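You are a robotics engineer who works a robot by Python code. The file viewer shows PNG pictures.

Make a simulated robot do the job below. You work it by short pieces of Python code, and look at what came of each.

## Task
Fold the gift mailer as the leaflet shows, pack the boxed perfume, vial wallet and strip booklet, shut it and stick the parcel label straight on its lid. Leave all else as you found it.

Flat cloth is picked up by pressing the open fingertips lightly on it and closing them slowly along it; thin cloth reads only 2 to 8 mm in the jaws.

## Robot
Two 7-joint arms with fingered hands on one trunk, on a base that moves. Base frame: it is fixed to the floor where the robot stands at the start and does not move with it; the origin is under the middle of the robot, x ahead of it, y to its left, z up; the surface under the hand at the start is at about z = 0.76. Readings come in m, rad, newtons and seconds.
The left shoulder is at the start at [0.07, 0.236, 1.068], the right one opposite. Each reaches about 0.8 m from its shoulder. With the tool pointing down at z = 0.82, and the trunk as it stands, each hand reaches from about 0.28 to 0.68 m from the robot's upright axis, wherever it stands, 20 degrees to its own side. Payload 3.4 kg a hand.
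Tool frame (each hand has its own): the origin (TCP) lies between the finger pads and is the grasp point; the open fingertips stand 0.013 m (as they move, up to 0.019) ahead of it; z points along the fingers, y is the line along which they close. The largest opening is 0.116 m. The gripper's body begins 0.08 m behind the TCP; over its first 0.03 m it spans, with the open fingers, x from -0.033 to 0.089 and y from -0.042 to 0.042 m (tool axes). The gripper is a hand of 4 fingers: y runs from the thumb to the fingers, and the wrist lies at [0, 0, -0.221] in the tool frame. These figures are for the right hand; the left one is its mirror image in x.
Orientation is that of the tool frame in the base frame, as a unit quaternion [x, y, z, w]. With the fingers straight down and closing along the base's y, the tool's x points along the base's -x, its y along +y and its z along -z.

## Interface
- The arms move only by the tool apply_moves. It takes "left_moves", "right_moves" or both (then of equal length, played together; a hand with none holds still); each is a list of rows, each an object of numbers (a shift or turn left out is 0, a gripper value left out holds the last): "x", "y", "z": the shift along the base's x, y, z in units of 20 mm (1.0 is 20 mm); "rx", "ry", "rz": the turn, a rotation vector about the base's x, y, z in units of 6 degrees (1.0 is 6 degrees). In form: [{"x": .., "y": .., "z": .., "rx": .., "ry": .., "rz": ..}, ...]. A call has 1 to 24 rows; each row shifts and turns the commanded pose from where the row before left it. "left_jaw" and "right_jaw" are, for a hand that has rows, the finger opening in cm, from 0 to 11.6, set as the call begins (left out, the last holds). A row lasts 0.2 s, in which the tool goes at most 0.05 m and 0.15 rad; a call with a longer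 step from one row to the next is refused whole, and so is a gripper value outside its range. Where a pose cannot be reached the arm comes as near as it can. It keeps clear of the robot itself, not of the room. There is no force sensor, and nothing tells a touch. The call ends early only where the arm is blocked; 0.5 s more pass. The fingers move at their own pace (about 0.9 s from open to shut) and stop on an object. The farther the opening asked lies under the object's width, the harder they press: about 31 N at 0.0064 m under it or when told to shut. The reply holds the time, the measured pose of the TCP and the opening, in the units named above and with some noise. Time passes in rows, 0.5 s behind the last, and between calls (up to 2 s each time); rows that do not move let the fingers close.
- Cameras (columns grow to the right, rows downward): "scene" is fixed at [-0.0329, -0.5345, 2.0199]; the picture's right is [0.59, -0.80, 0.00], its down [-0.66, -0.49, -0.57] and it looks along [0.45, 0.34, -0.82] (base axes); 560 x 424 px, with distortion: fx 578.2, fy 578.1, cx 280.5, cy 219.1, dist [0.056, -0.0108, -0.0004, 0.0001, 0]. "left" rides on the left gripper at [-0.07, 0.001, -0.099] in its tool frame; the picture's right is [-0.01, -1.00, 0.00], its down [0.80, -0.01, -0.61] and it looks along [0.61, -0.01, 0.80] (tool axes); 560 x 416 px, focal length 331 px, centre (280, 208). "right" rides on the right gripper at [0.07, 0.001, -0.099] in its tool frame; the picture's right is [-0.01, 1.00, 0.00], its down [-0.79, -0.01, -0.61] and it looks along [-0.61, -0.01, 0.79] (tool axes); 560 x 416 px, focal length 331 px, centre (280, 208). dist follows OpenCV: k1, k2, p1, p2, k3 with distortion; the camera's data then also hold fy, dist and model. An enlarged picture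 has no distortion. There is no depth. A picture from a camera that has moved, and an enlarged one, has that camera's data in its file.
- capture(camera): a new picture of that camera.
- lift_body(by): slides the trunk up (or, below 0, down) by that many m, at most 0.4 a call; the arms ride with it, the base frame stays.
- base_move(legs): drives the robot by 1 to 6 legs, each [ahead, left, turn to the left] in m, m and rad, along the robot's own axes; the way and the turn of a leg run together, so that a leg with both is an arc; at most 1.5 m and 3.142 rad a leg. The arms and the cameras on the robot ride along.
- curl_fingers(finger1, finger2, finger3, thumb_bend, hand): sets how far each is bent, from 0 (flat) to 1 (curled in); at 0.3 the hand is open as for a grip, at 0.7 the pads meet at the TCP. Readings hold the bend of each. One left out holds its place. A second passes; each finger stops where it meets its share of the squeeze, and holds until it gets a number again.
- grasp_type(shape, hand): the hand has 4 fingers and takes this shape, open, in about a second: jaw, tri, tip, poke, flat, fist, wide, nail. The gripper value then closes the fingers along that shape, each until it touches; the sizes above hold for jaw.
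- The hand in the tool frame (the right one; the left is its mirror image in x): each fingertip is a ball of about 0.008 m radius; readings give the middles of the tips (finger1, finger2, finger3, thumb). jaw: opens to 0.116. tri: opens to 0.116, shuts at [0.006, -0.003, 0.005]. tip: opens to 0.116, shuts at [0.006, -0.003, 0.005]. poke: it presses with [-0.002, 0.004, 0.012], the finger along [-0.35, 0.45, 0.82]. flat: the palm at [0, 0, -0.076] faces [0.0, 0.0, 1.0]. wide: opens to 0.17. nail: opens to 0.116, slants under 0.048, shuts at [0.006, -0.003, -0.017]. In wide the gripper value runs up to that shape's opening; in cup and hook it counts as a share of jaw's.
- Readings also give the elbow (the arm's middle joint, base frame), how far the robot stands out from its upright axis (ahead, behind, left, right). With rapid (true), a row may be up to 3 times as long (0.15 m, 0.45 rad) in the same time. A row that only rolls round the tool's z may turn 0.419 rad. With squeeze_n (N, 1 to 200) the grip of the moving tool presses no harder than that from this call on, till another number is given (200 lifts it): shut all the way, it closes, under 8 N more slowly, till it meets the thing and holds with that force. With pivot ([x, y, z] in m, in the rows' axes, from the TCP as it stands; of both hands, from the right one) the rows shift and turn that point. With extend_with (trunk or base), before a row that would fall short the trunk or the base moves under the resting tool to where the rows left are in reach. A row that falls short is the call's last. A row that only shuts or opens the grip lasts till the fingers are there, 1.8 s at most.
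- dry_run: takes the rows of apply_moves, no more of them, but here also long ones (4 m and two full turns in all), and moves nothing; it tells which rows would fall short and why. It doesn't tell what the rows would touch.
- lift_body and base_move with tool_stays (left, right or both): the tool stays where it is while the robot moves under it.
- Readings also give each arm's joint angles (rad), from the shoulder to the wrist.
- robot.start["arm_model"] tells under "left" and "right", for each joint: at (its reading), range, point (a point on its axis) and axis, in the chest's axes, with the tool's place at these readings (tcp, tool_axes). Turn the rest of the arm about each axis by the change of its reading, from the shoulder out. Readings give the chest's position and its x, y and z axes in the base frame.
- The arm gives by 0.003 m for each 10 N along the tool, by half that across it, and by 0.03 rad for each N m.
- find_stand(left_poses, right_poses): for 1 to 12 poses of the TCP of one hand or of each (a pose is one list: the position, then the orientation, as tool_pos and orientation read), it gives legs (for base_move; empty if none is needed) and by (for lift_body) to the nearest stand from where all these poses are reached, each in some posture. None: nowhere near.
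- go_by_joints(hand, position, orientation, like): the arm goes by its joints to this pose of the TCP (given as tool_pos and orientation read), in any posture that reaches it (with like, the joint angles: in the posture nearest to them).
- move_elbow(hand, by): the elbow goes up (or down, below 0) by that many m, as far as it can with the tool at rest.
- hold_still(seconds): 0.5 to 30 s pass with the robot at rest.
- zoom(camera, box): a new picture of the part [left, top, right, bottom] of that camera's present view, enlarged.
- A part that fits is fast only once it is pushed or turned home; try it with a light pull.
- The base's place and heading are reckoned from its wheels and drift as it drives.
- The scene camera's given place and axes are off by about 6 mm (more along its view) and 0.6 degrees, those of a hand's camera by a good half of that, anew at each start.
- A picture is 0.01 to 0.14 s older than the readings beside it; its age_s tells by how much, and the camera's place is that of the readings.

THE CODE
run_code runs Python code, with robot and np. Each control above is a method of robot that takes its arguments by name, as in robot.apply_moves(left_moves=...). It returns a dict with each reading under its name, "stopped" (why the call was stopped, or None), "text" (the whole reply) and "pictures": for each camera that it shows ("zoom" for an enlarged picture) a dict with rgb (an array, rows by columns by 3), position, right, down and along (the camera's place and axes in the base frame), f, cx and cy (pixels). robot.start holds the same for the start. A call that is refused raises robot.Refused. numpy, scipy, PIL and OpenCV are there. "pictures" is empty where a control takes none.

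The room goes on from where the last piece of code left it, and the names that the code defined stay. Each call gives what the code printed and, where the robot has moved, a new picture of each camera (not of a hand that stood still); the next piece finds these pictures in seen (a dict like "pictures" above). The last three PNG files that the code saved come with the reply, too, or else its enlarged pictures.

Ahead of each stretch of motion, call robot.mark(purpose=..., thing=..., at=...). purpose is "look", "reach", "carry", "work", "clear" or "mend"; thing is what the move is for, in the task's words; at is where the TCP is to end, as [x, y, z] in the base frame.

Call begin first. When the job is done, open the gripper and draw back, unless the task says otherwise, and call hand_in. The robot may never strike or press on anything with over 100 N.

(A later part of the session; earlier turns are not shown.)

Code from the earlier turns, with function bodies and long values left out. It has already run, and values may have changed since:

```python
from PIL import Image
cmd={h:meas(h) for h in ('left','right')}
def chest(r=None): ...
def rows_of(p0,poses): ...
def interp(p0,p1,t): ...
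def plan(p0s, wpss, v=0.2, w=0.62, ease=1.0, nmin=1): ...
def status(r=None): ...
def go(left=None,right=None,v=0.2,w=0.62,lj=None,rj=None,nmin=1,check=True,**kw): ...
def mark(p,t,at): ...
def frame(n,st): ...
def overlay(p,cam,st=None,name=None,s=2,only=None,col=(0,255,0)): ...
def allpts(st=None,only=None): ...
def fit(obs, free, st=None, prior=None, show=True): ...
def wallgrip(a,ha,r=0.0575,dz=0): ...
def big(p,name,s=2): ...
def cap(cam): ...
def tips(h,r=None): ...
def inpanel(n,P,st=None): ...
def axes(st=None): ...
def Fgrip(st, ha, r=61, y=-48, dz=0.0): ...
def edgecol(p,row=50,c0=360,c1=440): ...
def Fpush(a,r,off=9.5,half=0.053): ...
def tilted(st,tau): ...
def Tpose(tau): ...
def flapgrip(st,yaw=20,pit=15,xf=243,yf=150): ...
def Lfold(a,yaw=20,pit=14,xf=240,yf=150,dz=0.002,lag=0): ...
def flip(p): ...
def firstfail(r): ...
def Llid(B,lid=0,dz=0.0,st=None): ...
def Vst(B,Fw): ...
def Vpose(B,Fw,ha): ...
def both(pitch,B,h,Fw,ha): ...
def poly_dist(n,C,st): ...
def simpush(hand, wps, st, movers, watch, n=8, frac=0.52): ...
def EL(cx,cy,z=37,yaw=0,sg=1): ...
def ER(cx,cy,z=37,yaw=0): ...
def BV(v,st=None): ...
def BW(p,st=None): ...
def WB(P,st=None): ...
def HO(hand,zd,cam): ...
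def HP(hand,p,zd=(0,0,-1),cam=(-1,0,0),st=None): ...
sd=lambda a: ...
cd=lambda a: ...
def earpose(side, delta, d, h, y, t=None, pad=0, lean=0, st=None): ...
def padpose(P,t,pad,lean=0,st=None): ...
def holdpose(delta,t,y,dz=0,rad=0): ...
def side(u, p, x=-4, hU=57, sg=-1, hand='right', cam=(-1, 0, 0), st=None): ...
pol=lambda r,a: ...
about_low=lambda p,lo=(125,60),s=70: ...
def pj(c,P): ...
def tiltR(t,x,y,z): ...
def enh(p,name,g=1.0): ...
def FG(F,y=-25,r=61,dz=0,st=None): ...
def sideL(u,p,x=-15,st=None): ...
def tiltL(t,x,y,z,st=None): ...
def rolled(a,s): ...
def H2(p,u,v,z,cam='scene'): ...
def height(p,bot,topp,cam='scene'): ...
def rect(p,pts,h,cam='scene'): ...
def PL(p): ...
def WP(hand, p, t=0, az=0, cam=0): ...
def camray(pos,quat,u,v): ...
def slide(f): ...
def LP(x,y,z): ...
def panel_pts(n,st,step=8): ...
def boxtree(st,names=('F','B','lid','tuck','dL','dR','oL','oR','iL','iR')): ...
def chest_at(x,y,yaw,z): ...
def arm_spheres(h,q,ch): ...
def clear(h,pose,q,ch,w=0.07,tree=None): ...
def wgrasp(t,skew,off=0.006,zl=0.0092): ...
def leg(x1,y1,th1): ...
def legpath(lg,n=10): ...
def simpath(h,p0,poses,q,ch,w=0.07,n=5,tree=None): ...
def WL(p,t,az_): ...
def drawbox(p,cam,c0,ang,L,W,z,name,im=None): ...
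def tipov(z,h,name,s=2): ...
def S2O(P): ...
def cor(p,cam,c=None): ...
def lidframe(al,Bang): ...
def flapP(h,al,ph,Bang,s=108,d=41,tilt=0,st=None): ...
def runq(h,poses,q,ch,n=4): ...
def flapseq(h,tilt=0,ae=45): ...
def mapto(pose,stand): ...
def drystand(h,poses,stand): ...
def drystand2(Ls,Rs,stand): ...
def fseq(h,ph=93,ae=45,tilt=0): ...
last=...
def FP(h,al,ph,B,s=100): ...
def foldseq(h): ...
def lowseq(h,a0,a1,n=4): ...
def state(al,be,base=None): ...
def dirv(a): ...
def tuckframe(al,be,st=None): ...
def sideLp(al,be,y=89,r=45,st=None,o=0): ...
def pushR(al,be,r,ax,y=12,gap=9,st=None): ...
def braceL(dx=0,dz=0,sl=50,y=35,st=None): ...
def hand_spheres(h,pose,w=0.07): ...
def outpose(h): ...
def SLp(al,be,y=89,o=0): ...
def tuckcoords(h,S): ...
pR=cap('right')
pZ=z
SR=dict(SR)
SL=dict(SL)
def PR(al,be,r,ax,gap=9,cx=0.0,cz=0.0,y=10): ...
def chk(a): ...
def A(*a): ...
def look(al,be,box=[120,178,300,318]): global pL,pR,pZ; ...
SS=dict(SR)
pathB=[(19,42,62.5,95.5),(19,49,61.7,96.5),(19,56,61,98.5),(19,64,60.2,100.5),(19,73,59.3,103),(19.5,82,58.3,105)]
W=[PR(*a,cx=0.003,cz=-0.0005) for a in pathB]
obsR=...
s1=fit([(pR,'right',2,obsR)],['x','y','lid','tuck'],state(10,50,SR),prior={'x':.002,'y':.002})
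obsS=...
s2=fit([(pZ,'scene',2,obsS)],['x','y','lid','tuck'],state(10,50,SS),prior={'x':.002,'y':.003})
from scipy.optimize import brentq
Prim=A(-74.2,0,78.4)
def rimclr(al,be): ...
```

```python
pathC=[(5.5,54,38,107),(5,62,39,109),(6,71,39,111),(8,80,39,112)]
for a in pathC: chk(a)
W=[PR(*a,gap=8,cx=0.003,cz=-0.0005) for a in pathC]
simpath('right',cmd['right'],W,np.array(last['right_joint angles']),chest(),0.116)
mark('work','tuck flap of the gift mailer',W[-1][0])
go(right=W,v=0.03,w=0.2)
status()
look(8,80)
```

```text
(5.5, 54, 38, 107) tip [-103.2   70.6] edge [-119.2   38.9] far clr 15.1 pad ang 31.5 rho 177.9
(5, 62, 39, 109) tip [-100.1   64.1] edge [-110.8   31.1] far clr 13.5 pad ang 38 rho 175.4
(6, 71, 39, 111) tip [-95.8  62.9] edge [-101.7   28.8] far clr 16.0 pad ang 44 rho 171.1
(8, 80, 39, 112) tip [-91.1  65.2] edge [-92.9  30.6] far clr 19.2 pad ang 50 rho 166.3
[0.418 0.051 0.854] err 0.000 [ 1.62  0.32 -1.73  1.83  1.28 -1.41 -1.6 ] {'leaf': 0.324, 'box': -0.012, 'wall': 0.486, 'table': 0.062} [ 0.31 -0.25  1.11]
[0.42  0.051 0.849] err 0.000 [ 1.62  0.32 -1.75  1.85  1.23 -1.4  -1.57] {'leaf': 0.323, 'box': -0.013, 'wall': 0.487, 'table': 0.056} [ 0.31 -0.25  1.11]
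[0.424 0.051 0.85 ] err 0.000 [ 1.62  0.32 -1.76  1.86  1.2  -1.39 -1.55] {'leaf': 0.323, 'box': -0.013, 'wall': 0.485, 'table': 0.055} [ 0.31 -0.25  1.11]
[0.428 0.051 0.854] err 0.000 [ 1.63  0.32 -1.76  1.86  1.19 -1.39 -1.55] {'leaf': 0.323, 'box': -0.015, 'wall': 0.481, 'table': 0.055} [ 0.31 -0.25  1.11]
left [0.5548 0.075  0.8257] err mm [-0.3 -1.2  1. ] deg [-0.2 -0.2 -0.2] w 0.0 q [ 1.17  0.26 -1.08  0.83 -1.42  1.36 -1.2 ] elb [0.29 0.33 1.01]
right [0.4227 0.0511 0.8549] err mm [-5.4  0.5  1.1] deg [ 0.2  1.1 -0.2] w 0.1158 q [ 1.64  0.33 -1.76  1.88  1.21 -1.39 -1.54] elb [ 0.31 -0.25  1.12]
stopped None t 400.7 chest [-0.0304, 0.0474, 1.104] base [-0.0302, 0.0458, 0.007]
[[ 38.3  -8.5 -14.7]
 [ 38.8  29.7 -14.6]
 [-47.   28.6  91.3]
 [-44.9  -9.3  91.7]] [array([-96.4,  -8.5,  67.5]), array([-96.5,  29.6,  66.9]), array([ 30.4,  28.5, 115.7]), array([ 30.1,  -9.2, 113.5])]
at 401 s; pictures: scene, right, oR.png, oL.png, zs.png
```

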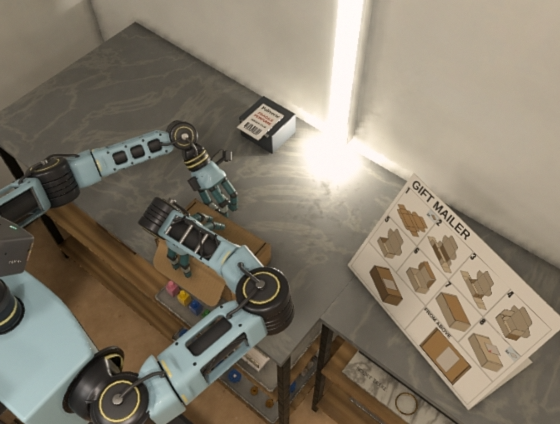

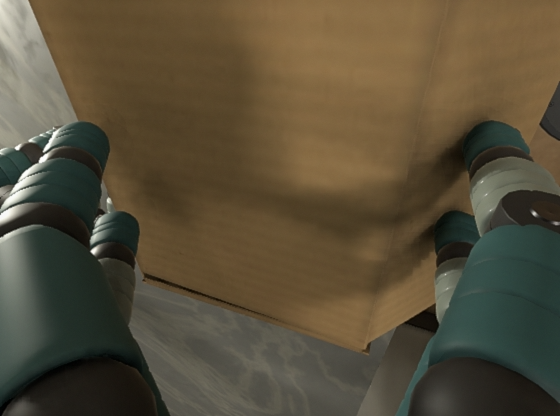

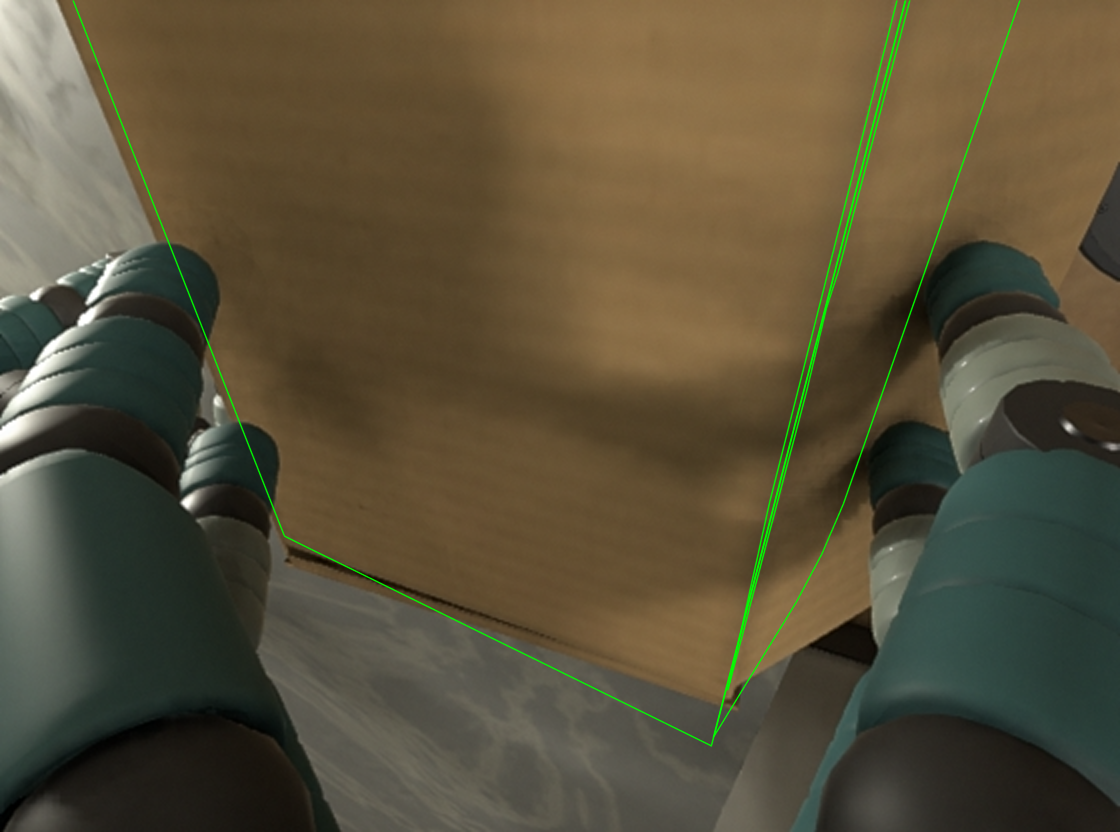

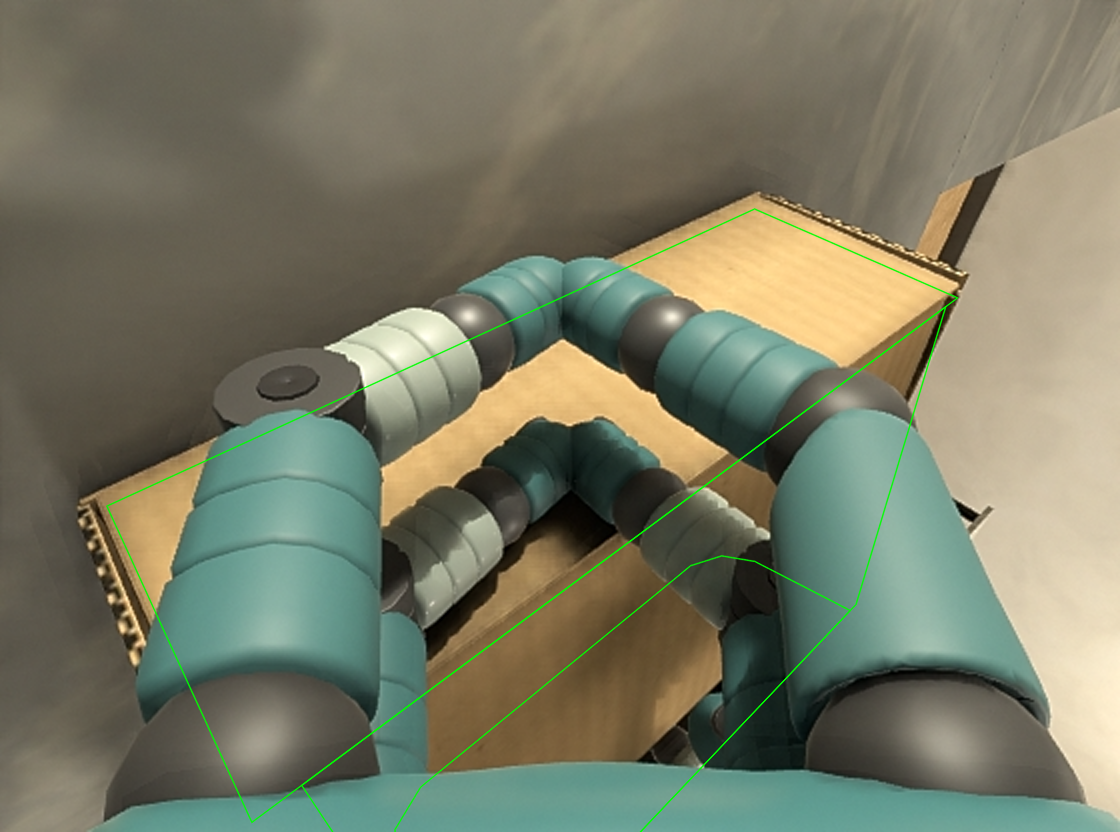

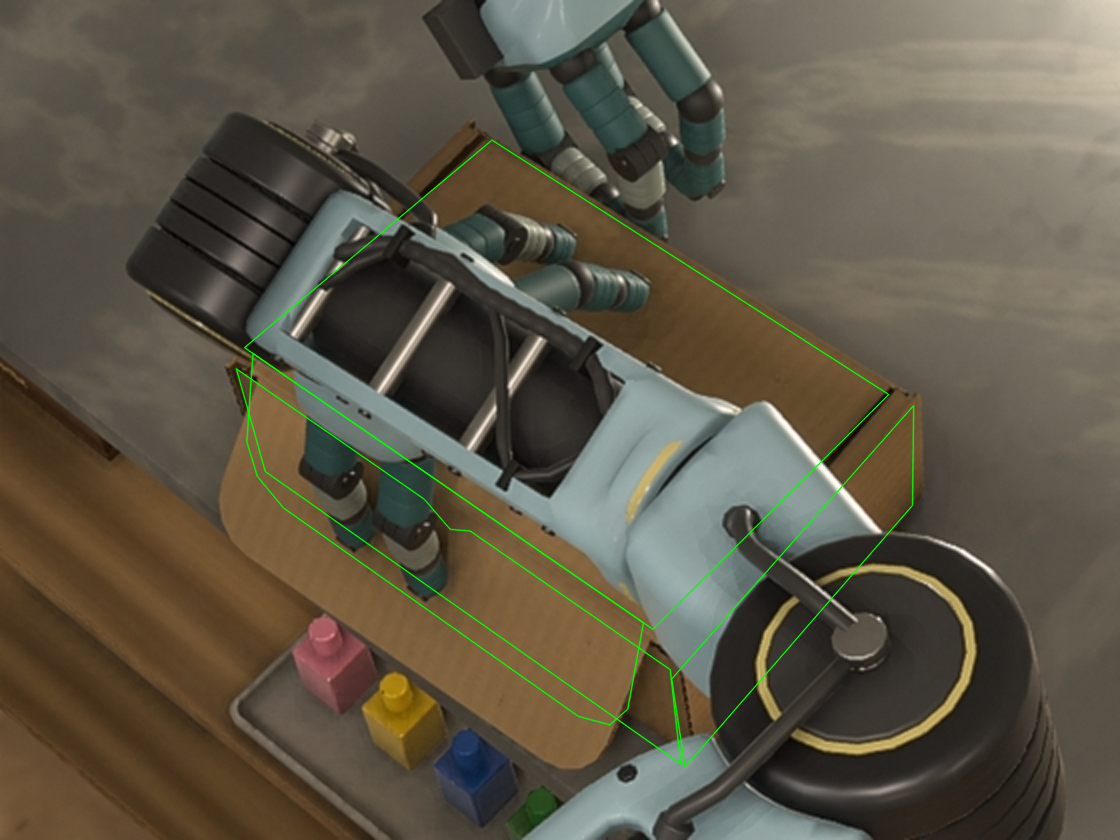

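```python
obsR=[(726,698,'lid',301,105.4),(112,130,'lid',154.1,-105.4,154.1,105.4),(880,60,'lid',301,-105.4,301,105.4),(797,400,'lid',301,-105.4,301,105.4),(850,617,'tuck',301,100.8,351,100.8),(1100,207,'tuck',373.4,-79,373.4,79),(450,604,'lid',154.1,105.4,301,105.4)]
s1=fit([(pR,'right',2,obsR)],['x','y','lid','tuck'],state(3,55,SR),prior={'x':.002,'y':.002})
print('alpha',180-s1['B']-s1['lid'])
obsS=[(270,575,'tuck',373.4,-79,373.4,79),(490,730,'tuck',373.4,-79,373.4,79),(236,440,'tuck',301,100.8,351,100.8),(632,690,'tuck',301,-100.8,351,-100.8),(890,390,'lid',154.1,-105.4),(650,642,'lid',301,-105.4)]
s2=fit([(pZ,'scene',2,obsS)],['x','y','lid','tuck'],state(3,55,SS),prior={'x':.002,'y':.003})
print('alpha',180-s2['B']-s2['lid'])
print(tuckcoords('right',s1)); print(last['right_bend'],last['right_fingertips'])
z=robot.zoom(camera='right',box=[300,200,460,380])['pictures']['zoom']; Image.fromarray(z['rgb']).save('zr.png')
z=robot.zoom(camera='scene',box=[205,265,245,305])['pictures']['zoom']; Image.fromarray(z['rgb']).save('zt.png')
z=robot.zoom(camera='scene',box=[145,222,185,262])['pictures']['zoom']; Image.fromarray(z['rgb']).save('zu.png')
```

```text
{'x': (0.4571, 0.0008), 'y': (0.0419, 0.0021), 'lid': (87.1, 0.8), 'tuck': (51.2, 1.7)}
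res mm [1.3 1.5 0.5 0.  0.1 0.1 1.5]
alpha 2.6001465008174875
{'x': (0.4528, 0.001), 'y': (0.0384, 0.0012), 'lid': (88.2, 1.2), 'tuck': (50.5, 2.0)}
res mm [0.7 0.2 0.4 2.2 0.4 3.3]
alpha 1.5199664077301378
[[ 30.5  -9.4  -7.3]
 [ 31.   28.8  -7. ]
 [-89.9  27.8  56.1]
 [-88.1 -10.1  57.3]]
[0.27, 0.26, 0.3, 0.29] [[0.0194, 0.0687, 0.003], [-0.0187, 0.0692, 0.0036], [-0.0184, -0.0667, 0.0032], [0.0194, -0.0659, 0.005]]
at 401 s; pictures: zr.png, zt.png, zu.png
```

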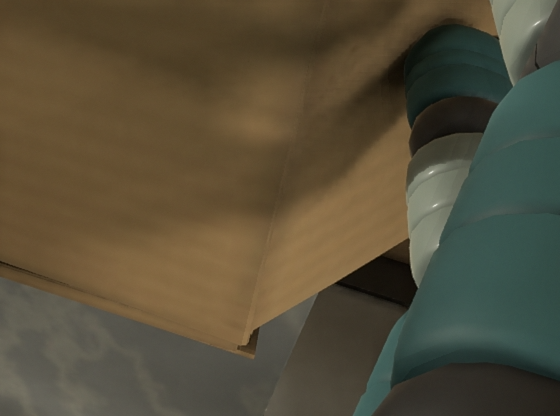

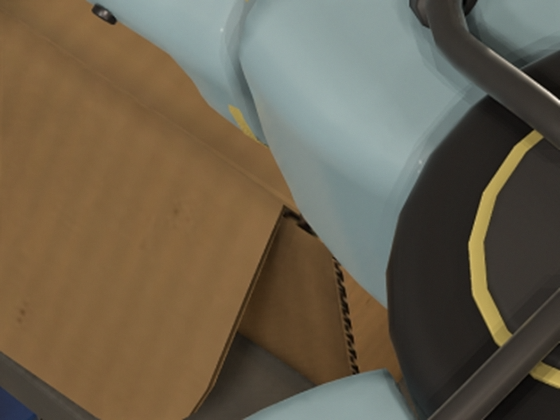

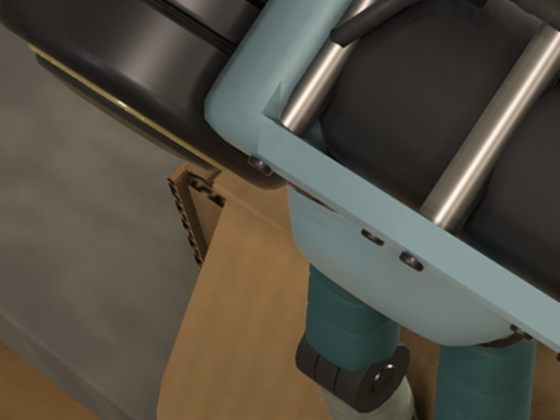

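```python
SR.update(x=.457,y=.0415); SS.update(x=.4525,y=.0383); SL.update(x=.454)
pathD=[(2.1,55,36,112),(2.4,60,41,112),(3,66,41.5,112),(4.5,73,41,112)]
comp=[(.0086,-.0024),(.008,-.002),(.008,-.0016),(.0083,-.0012)]
for a in pathD: chk(a)
W=[PR(*a,gap=7.2,cx=c_[0],cz=c_[1]) for a,c_ in zip(pathD,comp)]
print(cmd['right'][0],[w_[0] for w_ in W])
mark('work','tuck flap of the gift mailer',W[-1][0])
go(right=W,v=0.025,w=0.2)
status()
look(4.5,73)
print(last['right_bend'])
```

```text
(2.1, 55, 36, 112) tip [-100.7   61.2] edge [-115.5   26.7] far clr 19.6 pad ang 30.900000000000006 rho 176.2
(2.4, 60, 41, 112) tip [-101.4   55.4] edge [-110.6   24.1] far clr 13.5 pad ang 35.599999999999994 rho 177.5
(3, 66, 41.5, 112) tip [-98.6  53.9] edge [-104.6   22.3] far clr 11.5 pad ang 41 rho 175.0
(4.5, 73, 41, 112) tip [-94.9  55.7] edge [-98.   23.2] far clr 12.3 pad ang 46.5 rho 171.1
[0.4281 0.0506 0.8538] [array([0.4255, 0.051 , 0.8471]), array([0.4244, 0.051 , 0.8419]), array([0.4272, 0.051 , 0.8409]), array([0.4313, 0.0511, 0.8433])]
left [0.5546 0.0745 0.825 ] err mm [-0.5 -1.7  0.3] deg [-0.1 -0.2 -0.1] w 0.0 q [ 1.17  0.26 -1.08  0.82 -1.42  1.36 -1.21] elb [0.29 0.33 1.01]
right [0.4236 0.0517 0.8502] err mm [-7.7  0.6  6.9] deg [0.1 2.9 0.2] w 0.1156 q [ 1.62  0.32 -1.75  1.84  1.23 -1.38 -1.57] elb [ 0.3  -0.25  1.11]
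stopped None t 402.5 chest [-0.0323, 0.0468, 1.1027] base [-0.0302, 0.0458, 0.007]
[[ 34.9  -8.7 -14.2]
 [ 33.4  29.8 -14. ]
 [-55.   29.2  88.7]
 [-53.   -8.7  89.4]] [array([-97.6,  -8.7,  63.2]), array([-96.8,  29.7,  64.5]), array([ 30.8,  29.1, 109. ]), array([ 30.7,  -8.7, 106.9])]
[0.27, 0.28, 0.3, 0.29]
at 403 s; pictures: scene, right, oR.png, oL.png, zs.png
```

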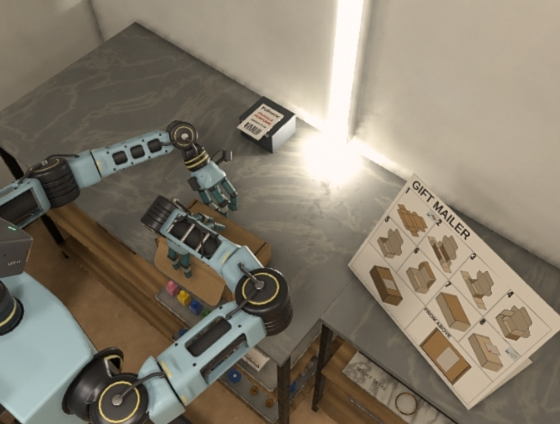

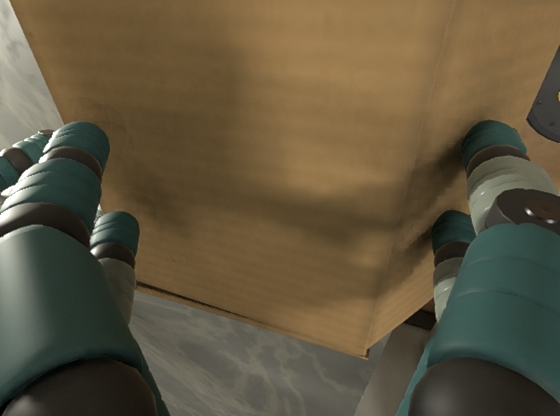

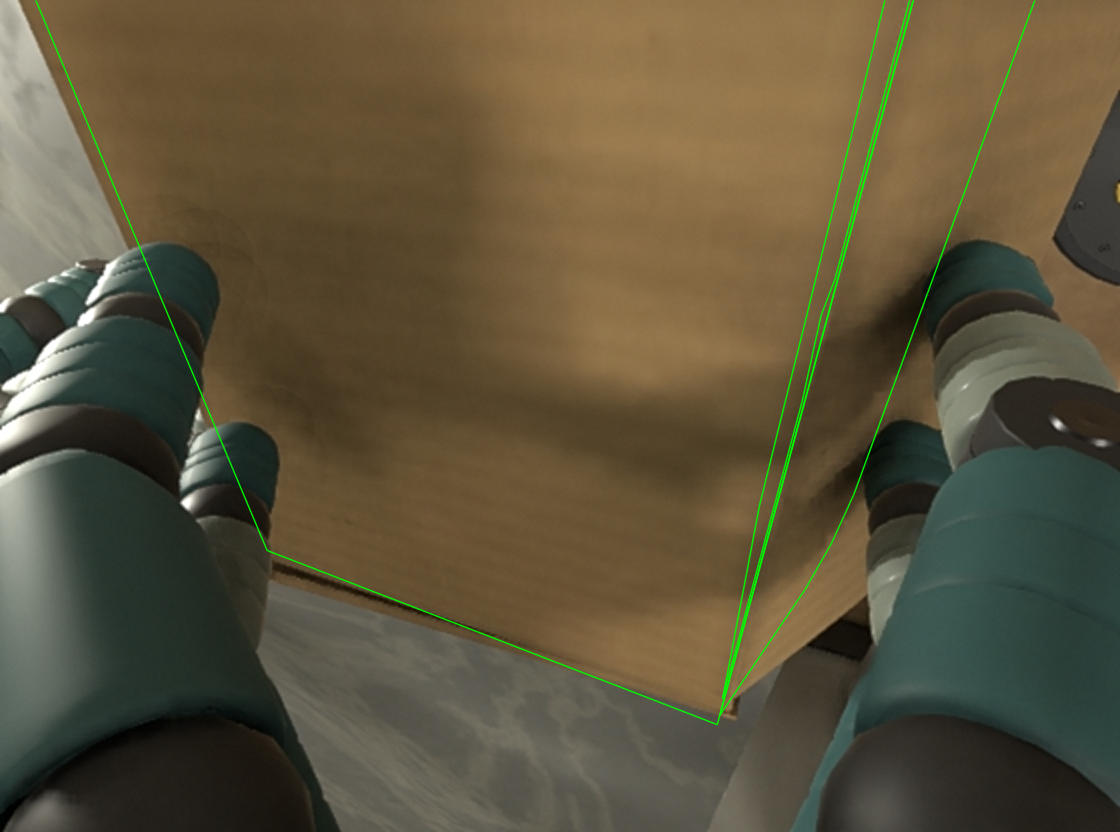

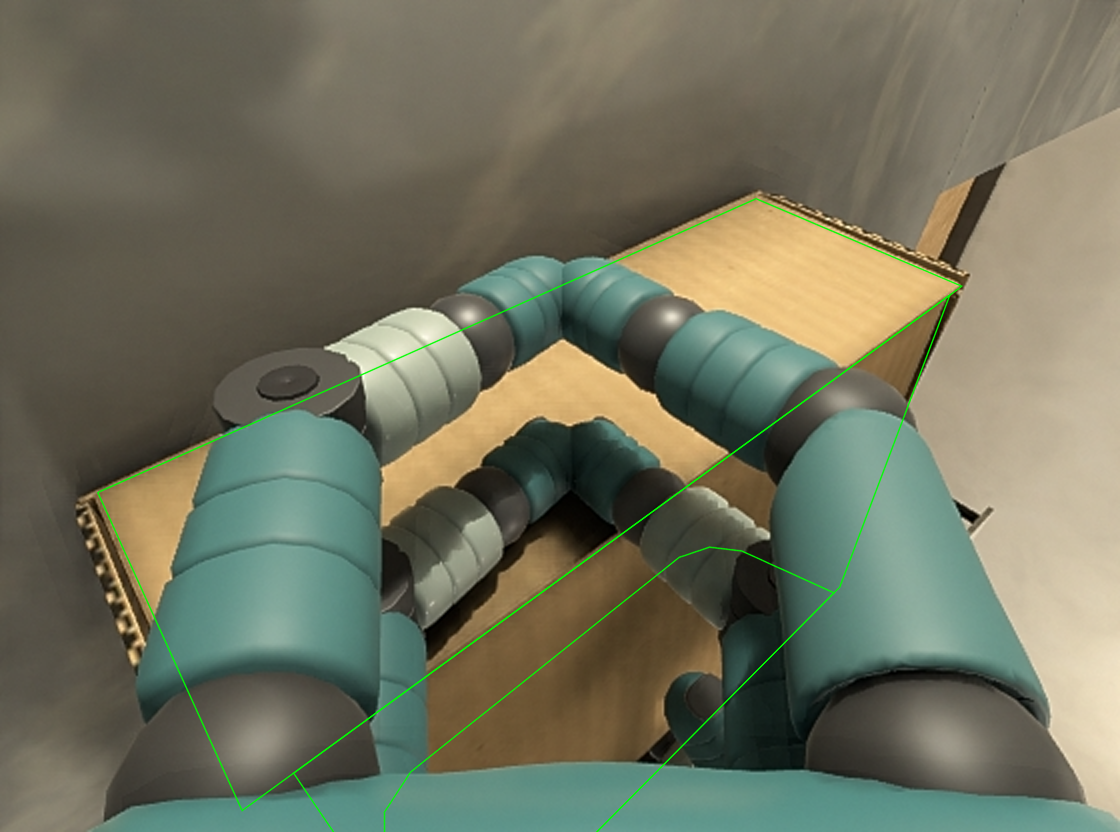

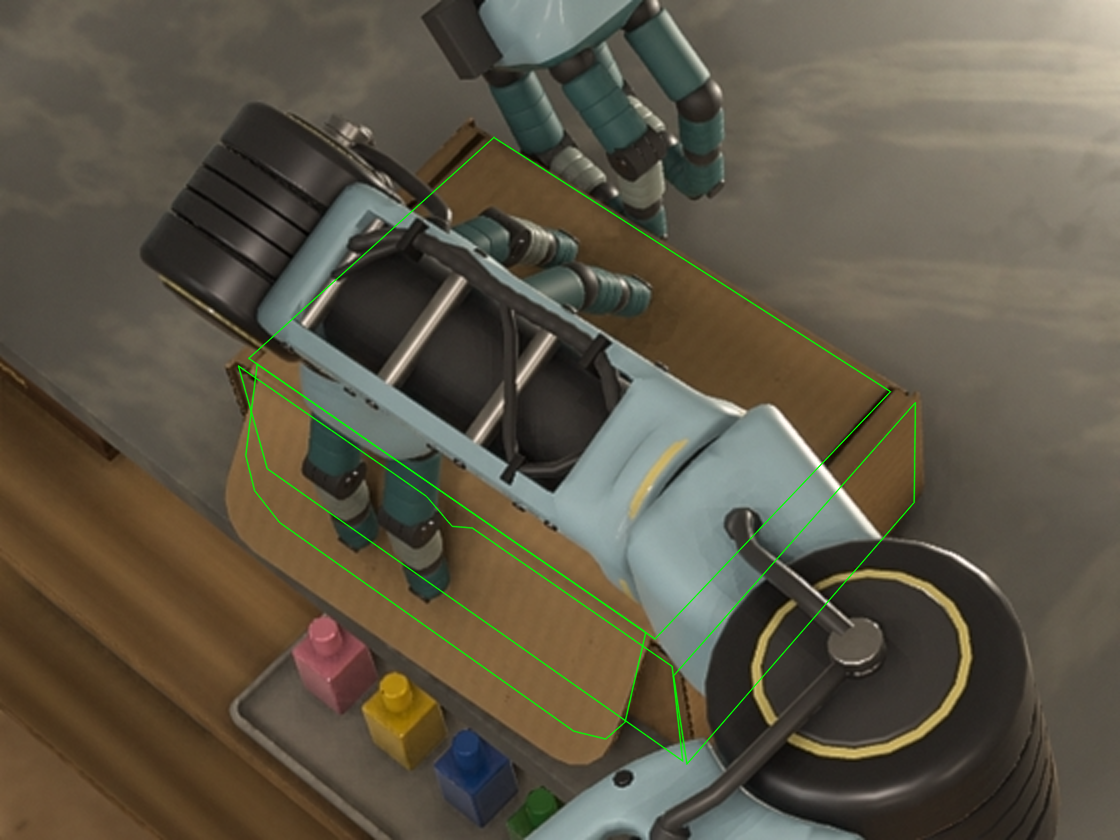

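```python
pathE=[(2.8,56,33,112),(4.2,64,32,112),(6.4,72,31,112),(9.5,80,30.5,112)]
for a in pathE: chk(a)
W=[PR(*a,gap=7.2,cx=0.0068,cz=0) for a in pathE]
print(cmd['right'][0],[w_[0] for w_ in W])
mark('mend','tuck flap of the gift mailer',W[-1][0])
go(right=W,v=0.025,w=0.2)
status()
look(9.5,80)
print(last['right_bend'])
```

```text
(2.8, 56, 33, 112) tip [-98.7  65.2] edge [-115.1   28.3] far clr 23.0 pad ang 31.19999999999999 rho 173.9
(4.2, 64, 32, 112) tip [-95.4  66.7] edge [-107.9   27.3] far clr 23.5 pad ang 37.80000000000001 rho 170.4
(6.4, 72, 31, 112) tip [-92.   70.9] edge [-100.9   29.5] far clr 26.1 pad ang 43.599999999999994 rho 166.8
(9.5, 80, 30.5, 112) tip [-88.6  77.5] edge [-94.1  35. ] far clr 30.5 pad ang 48.5 rho 163.2
[0.4313 0.0511 0.8433] [array([0.4257, 0.051 , 0.8536]), array([0.4292, 0.0511, 0.8552]), array([0.4326, 0.0511, 0.8596]), array([0.4361, 0.0512, 0.8664])]
left [0.5573 0.0759 0.8249] err mm [ 2.2 -0.3  0.2] deg [-0.2 -0.2 -0.1] w 0.0 q [ 1.17  0.26 -1.08  0.83 -1.42  1.35 -1.2 ] elb [0.29 0.33 1.01]
right [0.4316 0.0516 0.8649] err mm [-4.5  0.4 -1.5] deg [ 0.1  1.4 -0. ] w 0.1156 q [ 1.65  0.33 -1.74  1.85  1.24 -1.4  -1.57] elb [ 0.31 -0.25  1.12]
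stopped None t 404.5 chest [-0.0297, 0.049, 1.1034] base [-0.0302, 0.0458, 0.007]
[[ 29.5  -8.3  -5.5]
 [ 30.2  29.7  -5.6]
 [-57.4  28.8  95. ]
 [-55.4  -9.1  95.6]] [array([-85.1,  -8.3,  77.2]), array([-85.4,  29.6,  76.5]), array([ 38.3,  28.7, 125.4]), array([ 38.2,  -9.1, 123.3])]
[0.3, 0.3, 0.3, 0.29]
at 405 s; pictures: scene, right, oR.png, oL.png, zs.png
```

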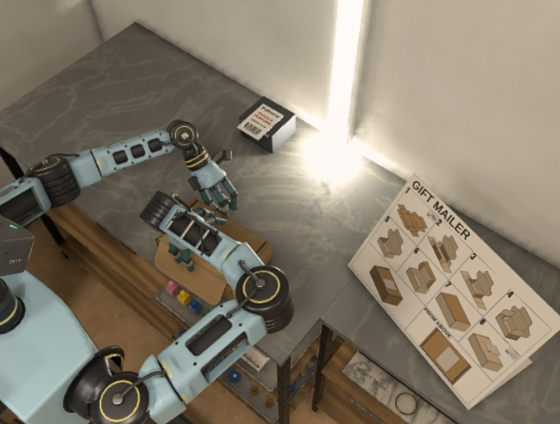

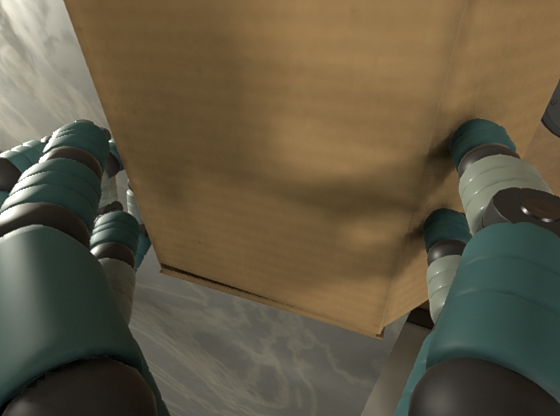

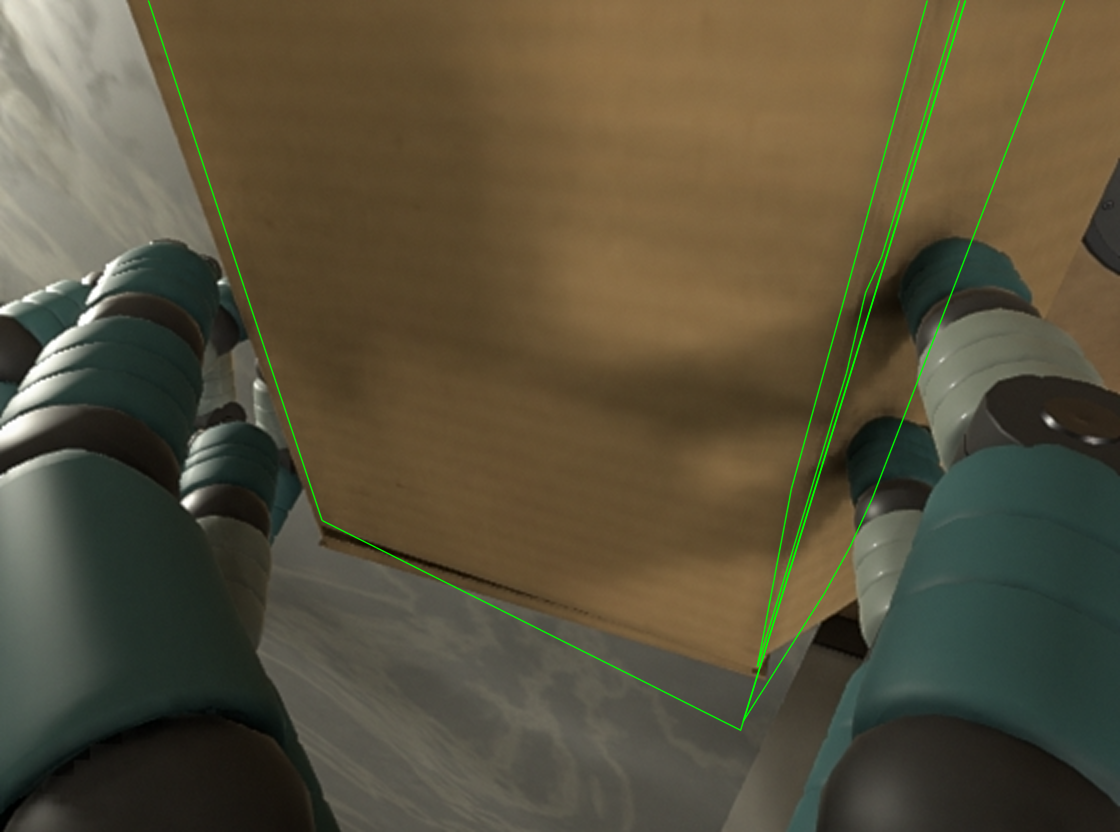

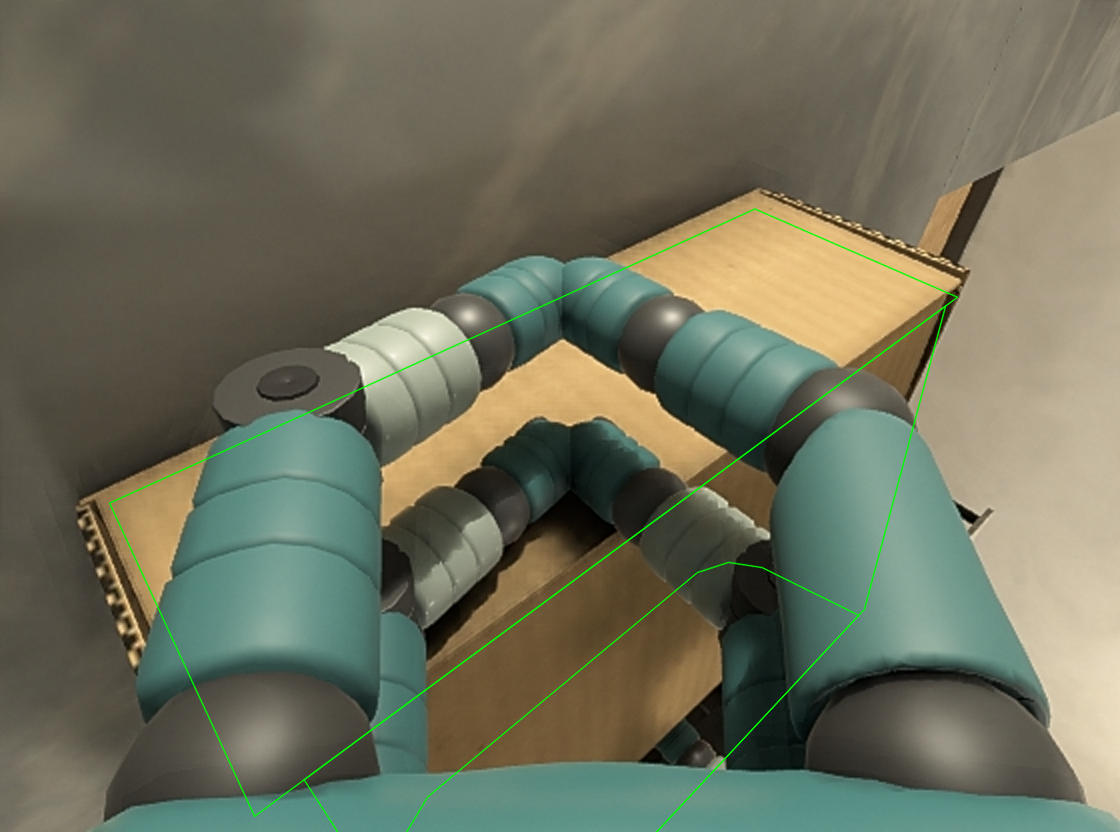

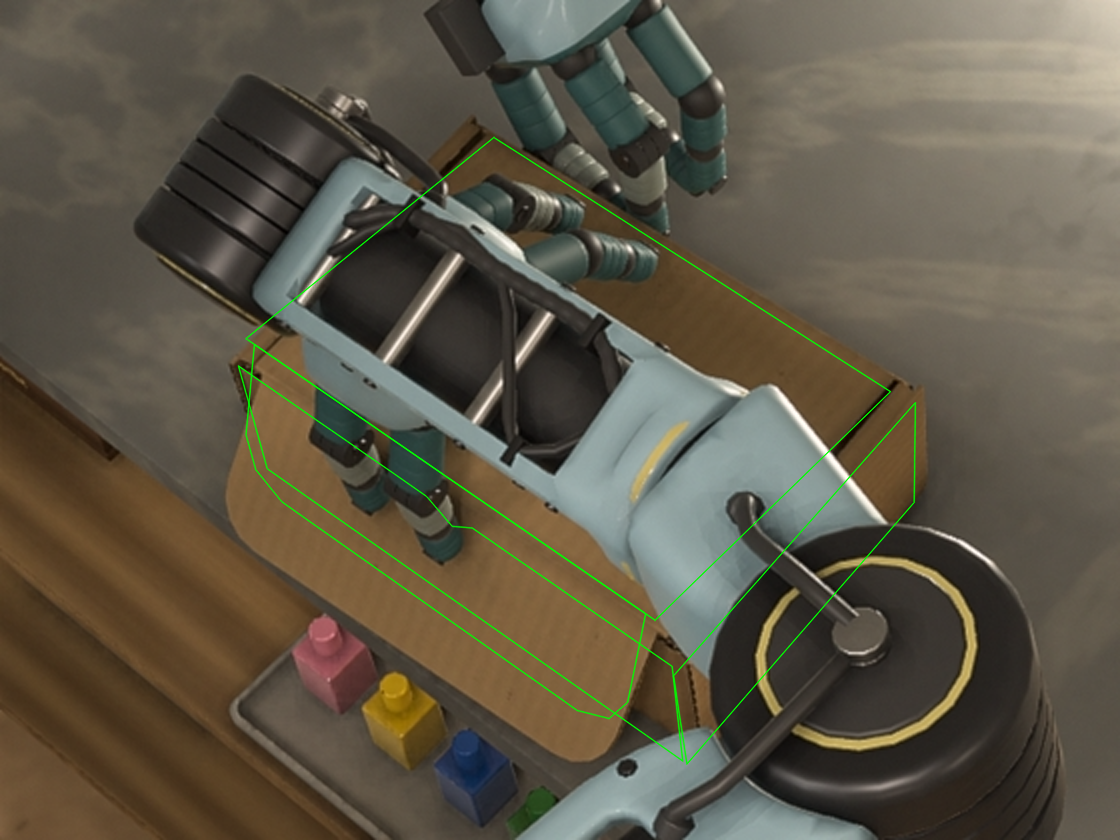

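```python
def padR(x,z,ax=90,y=8,st=None):
    # x,z: middle of the front row's fingertips in the box frame
    st=st or SR
    return HP('right',A(x,y,z)+5*dirv(ax)+19*dirv(ax+90),-dirv(ax),(-1,0,0),st)
p0=cmd['right']
w1=(p0[0]+A(-0.018,0,0.025),p0[1])
w3=padR(-140,200,90)
m=interp(p0,w3,0.22); w2=(BW((-62,9,182),SR),m[1])
print(WB(p0[0],SR),WB(w3[0],SR))
q=simpath('right',p0,[w1,w2,w3,padR(-150,90),padR(-73,100)],np.array(last['right_joint angles']),chest(),0.116)
P=plan(cmd,{'right':[w1,w2,w3]},[0.06,0.15,0.2],0.7)
print(len(P['right'])); print(robot.dry_run(right_moves=rows_of(cmd['right'],P['right']))['text'][:600])
for p in P['right']:
    T4=[WB(p[0]+p[1]@A(sx*.019,sy*.066,.005),SR)[[0,2]].round(0).tolist() for sx in(1,-1) for sy in (1,-1)]; print(T4)
```

```text
[-20.7525   9.9169 106.2912] [-159.    8.  205.]
[0.418 0.051 0.891] err 0.000 [ 1.69  0.34 -1.7   1.91  1.26 -1.45 -1.54] {'leaf': 0.328, 'box': -0.008, 'wall': 0.476, 'table': 0.075} [ 0.3  -0.25  1.13]
[0.395 0.05  0.942] err 0.000 [ 1.76  0.31 -1.59  1.89  1.44 -1.61 -1.22] {'leaf': 0.345, 'box': -0.007, 'wall': 0.494, 'table': 0.106} [ 0.3  -0.24  1.15]
[0.298 0.048 0.965] err 0.000 [ 1.76  0.36 -1.46  2.    1.8  -1.65  0.09] {'leaf': 0.369, 'box': -0.003, 'wall': 0.532, 'table': 0.157} [ 0.3  -0.26  1.16]
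[0.288 0.047 0.855] err 0.000 [ 1.59  0.36 -1.67  2.07  1.54 -1.48  0.14] {'leaf': 0.373, 'box': 0.019, 'wall': 0.61, 'table': 0.083} [ 0.3  -0.26  1.11]
[0.365 0.048 0.865] err 0.000 [ 1.6   0.34 -1.65  1.8   1.58 -1.5  -0.11] {'leaf': 0.344, 'box': -0.005, 'wall': 0.557, 'table': 0.085} [ 0.31 -0.25  1.11]
16
every row is in reach
right fingertips at the last pose, as now bent (base frame): [[0.277, 0.113, 0.96], [0.315, 0.114, 0.96], [0.317, -0.018, 0.96], [0.279, -0.018, 0.959]]
[[-83.0, 81.0], [39.0, 131.0], [-83.0, 81.0], [39.0, 131.0]]
[[-90.0, 91.0], [32.0, 140.0], [-90.0, 91.0], [32.0, 140.0]]
[[-96.0, 100.0], [26.0, 149.0], [-96.0, 100.0], [26.0, 149.0]]
[[-107.0, 117.0], [16.0, 164.0], [-103.0, 118.0], [20.0, 165.0]]
[[-117.0, 137.0], [4.0, 181.0], [-109.0, 139.0], [13.0, 182.0]]
[[-126.0, 157.0], [-9.0, 196.0], [-113.0, 159.0], [4.0, 198.0]]
[[-136.0, 161.0], [-24.0, 196.0], [-119.0, 163.0], [-7.0, 199.0]]
[[-144.0, 165.0], [-41.0, 196.0], [-123.0, 168.0], [-19.0, 199.0]]
[[-152.0, 170.0], [-58.0, 196.0], [-126.0, 173.0], [-32.0, 199.0]]
[[-158.0, 174.0], [-75.0, 196.0], [-129.0, 177.0], [-46.0, 199.0]]
[[-164.0, 179.0], [-94.0, 197.0], [-132.0, 182.0], [-62.0, 200.0]]
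[[-168.0, 184.0], [-112.0, 197.0], [-134.0, 186.0], [-78.0, 200.0]]
[[-172.0, 188.0], [-131.0, 198.0], [-136.0, 190.0], [-95.0, 200.0]]
[[-175.0, 193.0], [-150.0, 198.0], [-137.0, 194.0], [-113.0, 200.0]]
[[-177.0, 198.0], [-169.0, 199.0], [-139.0, 198.0], [-131.0, 200.0]]
[[-178.0, 200.0], [-178.0, 200.0], [-140.0, 200.0], [-140.0, 200.0]]
at 405 s; pictures: scene
```

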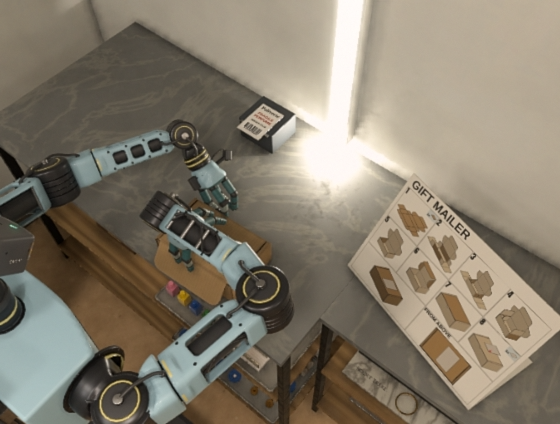

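```python
mark('mend','tuck flap of the gift mailer',w2[0])
go(right=[w1,w2],v=[0.06,0.15],w=0.7)
status()
look(25,35,box=[120,168,300,308])
```

```text
left [0.5534 0.0747 0.8248] err mm [-1.7 -1.5  0.1] deg [-0.2  0.1 -0.4] w 0.0 q [ 1.17  0.27 -1.08  0.84 -1.42  1.36 -1.2 ] elb [0.29 0.33 1.01]
right [0.3942 0.0496 0.9438] err mm [-0.7 -0.1  1.7] deg [ 0.2  0.  -0.1] w 0.1155 q [ 1.74  0.31 -1.57  1.9   1.44 -1.63 -1.21] elb [ 0.3  -0.24  1.15]
stopped None t 406.5 chest [-0.0295, 0.0488, 1.1033] base [-0.0302, 0.0458, 0.007]
[[ 64.2  12.9 -29.4]
 [ 51.4  49.1 -28.4]
 [-72.2   3.5 -49.4]
 [-58.7 -32.  -47.7]] [array([-126.5,   12.8,  158.5]), array([-113.8,   48.9,  159.7]), array([  4. ,   3.5, 201.8]), array([ -9. , -31.9, 197.7])]
at 407 s; pictures: scene, right, oR.png, oL.png, zs.png
```

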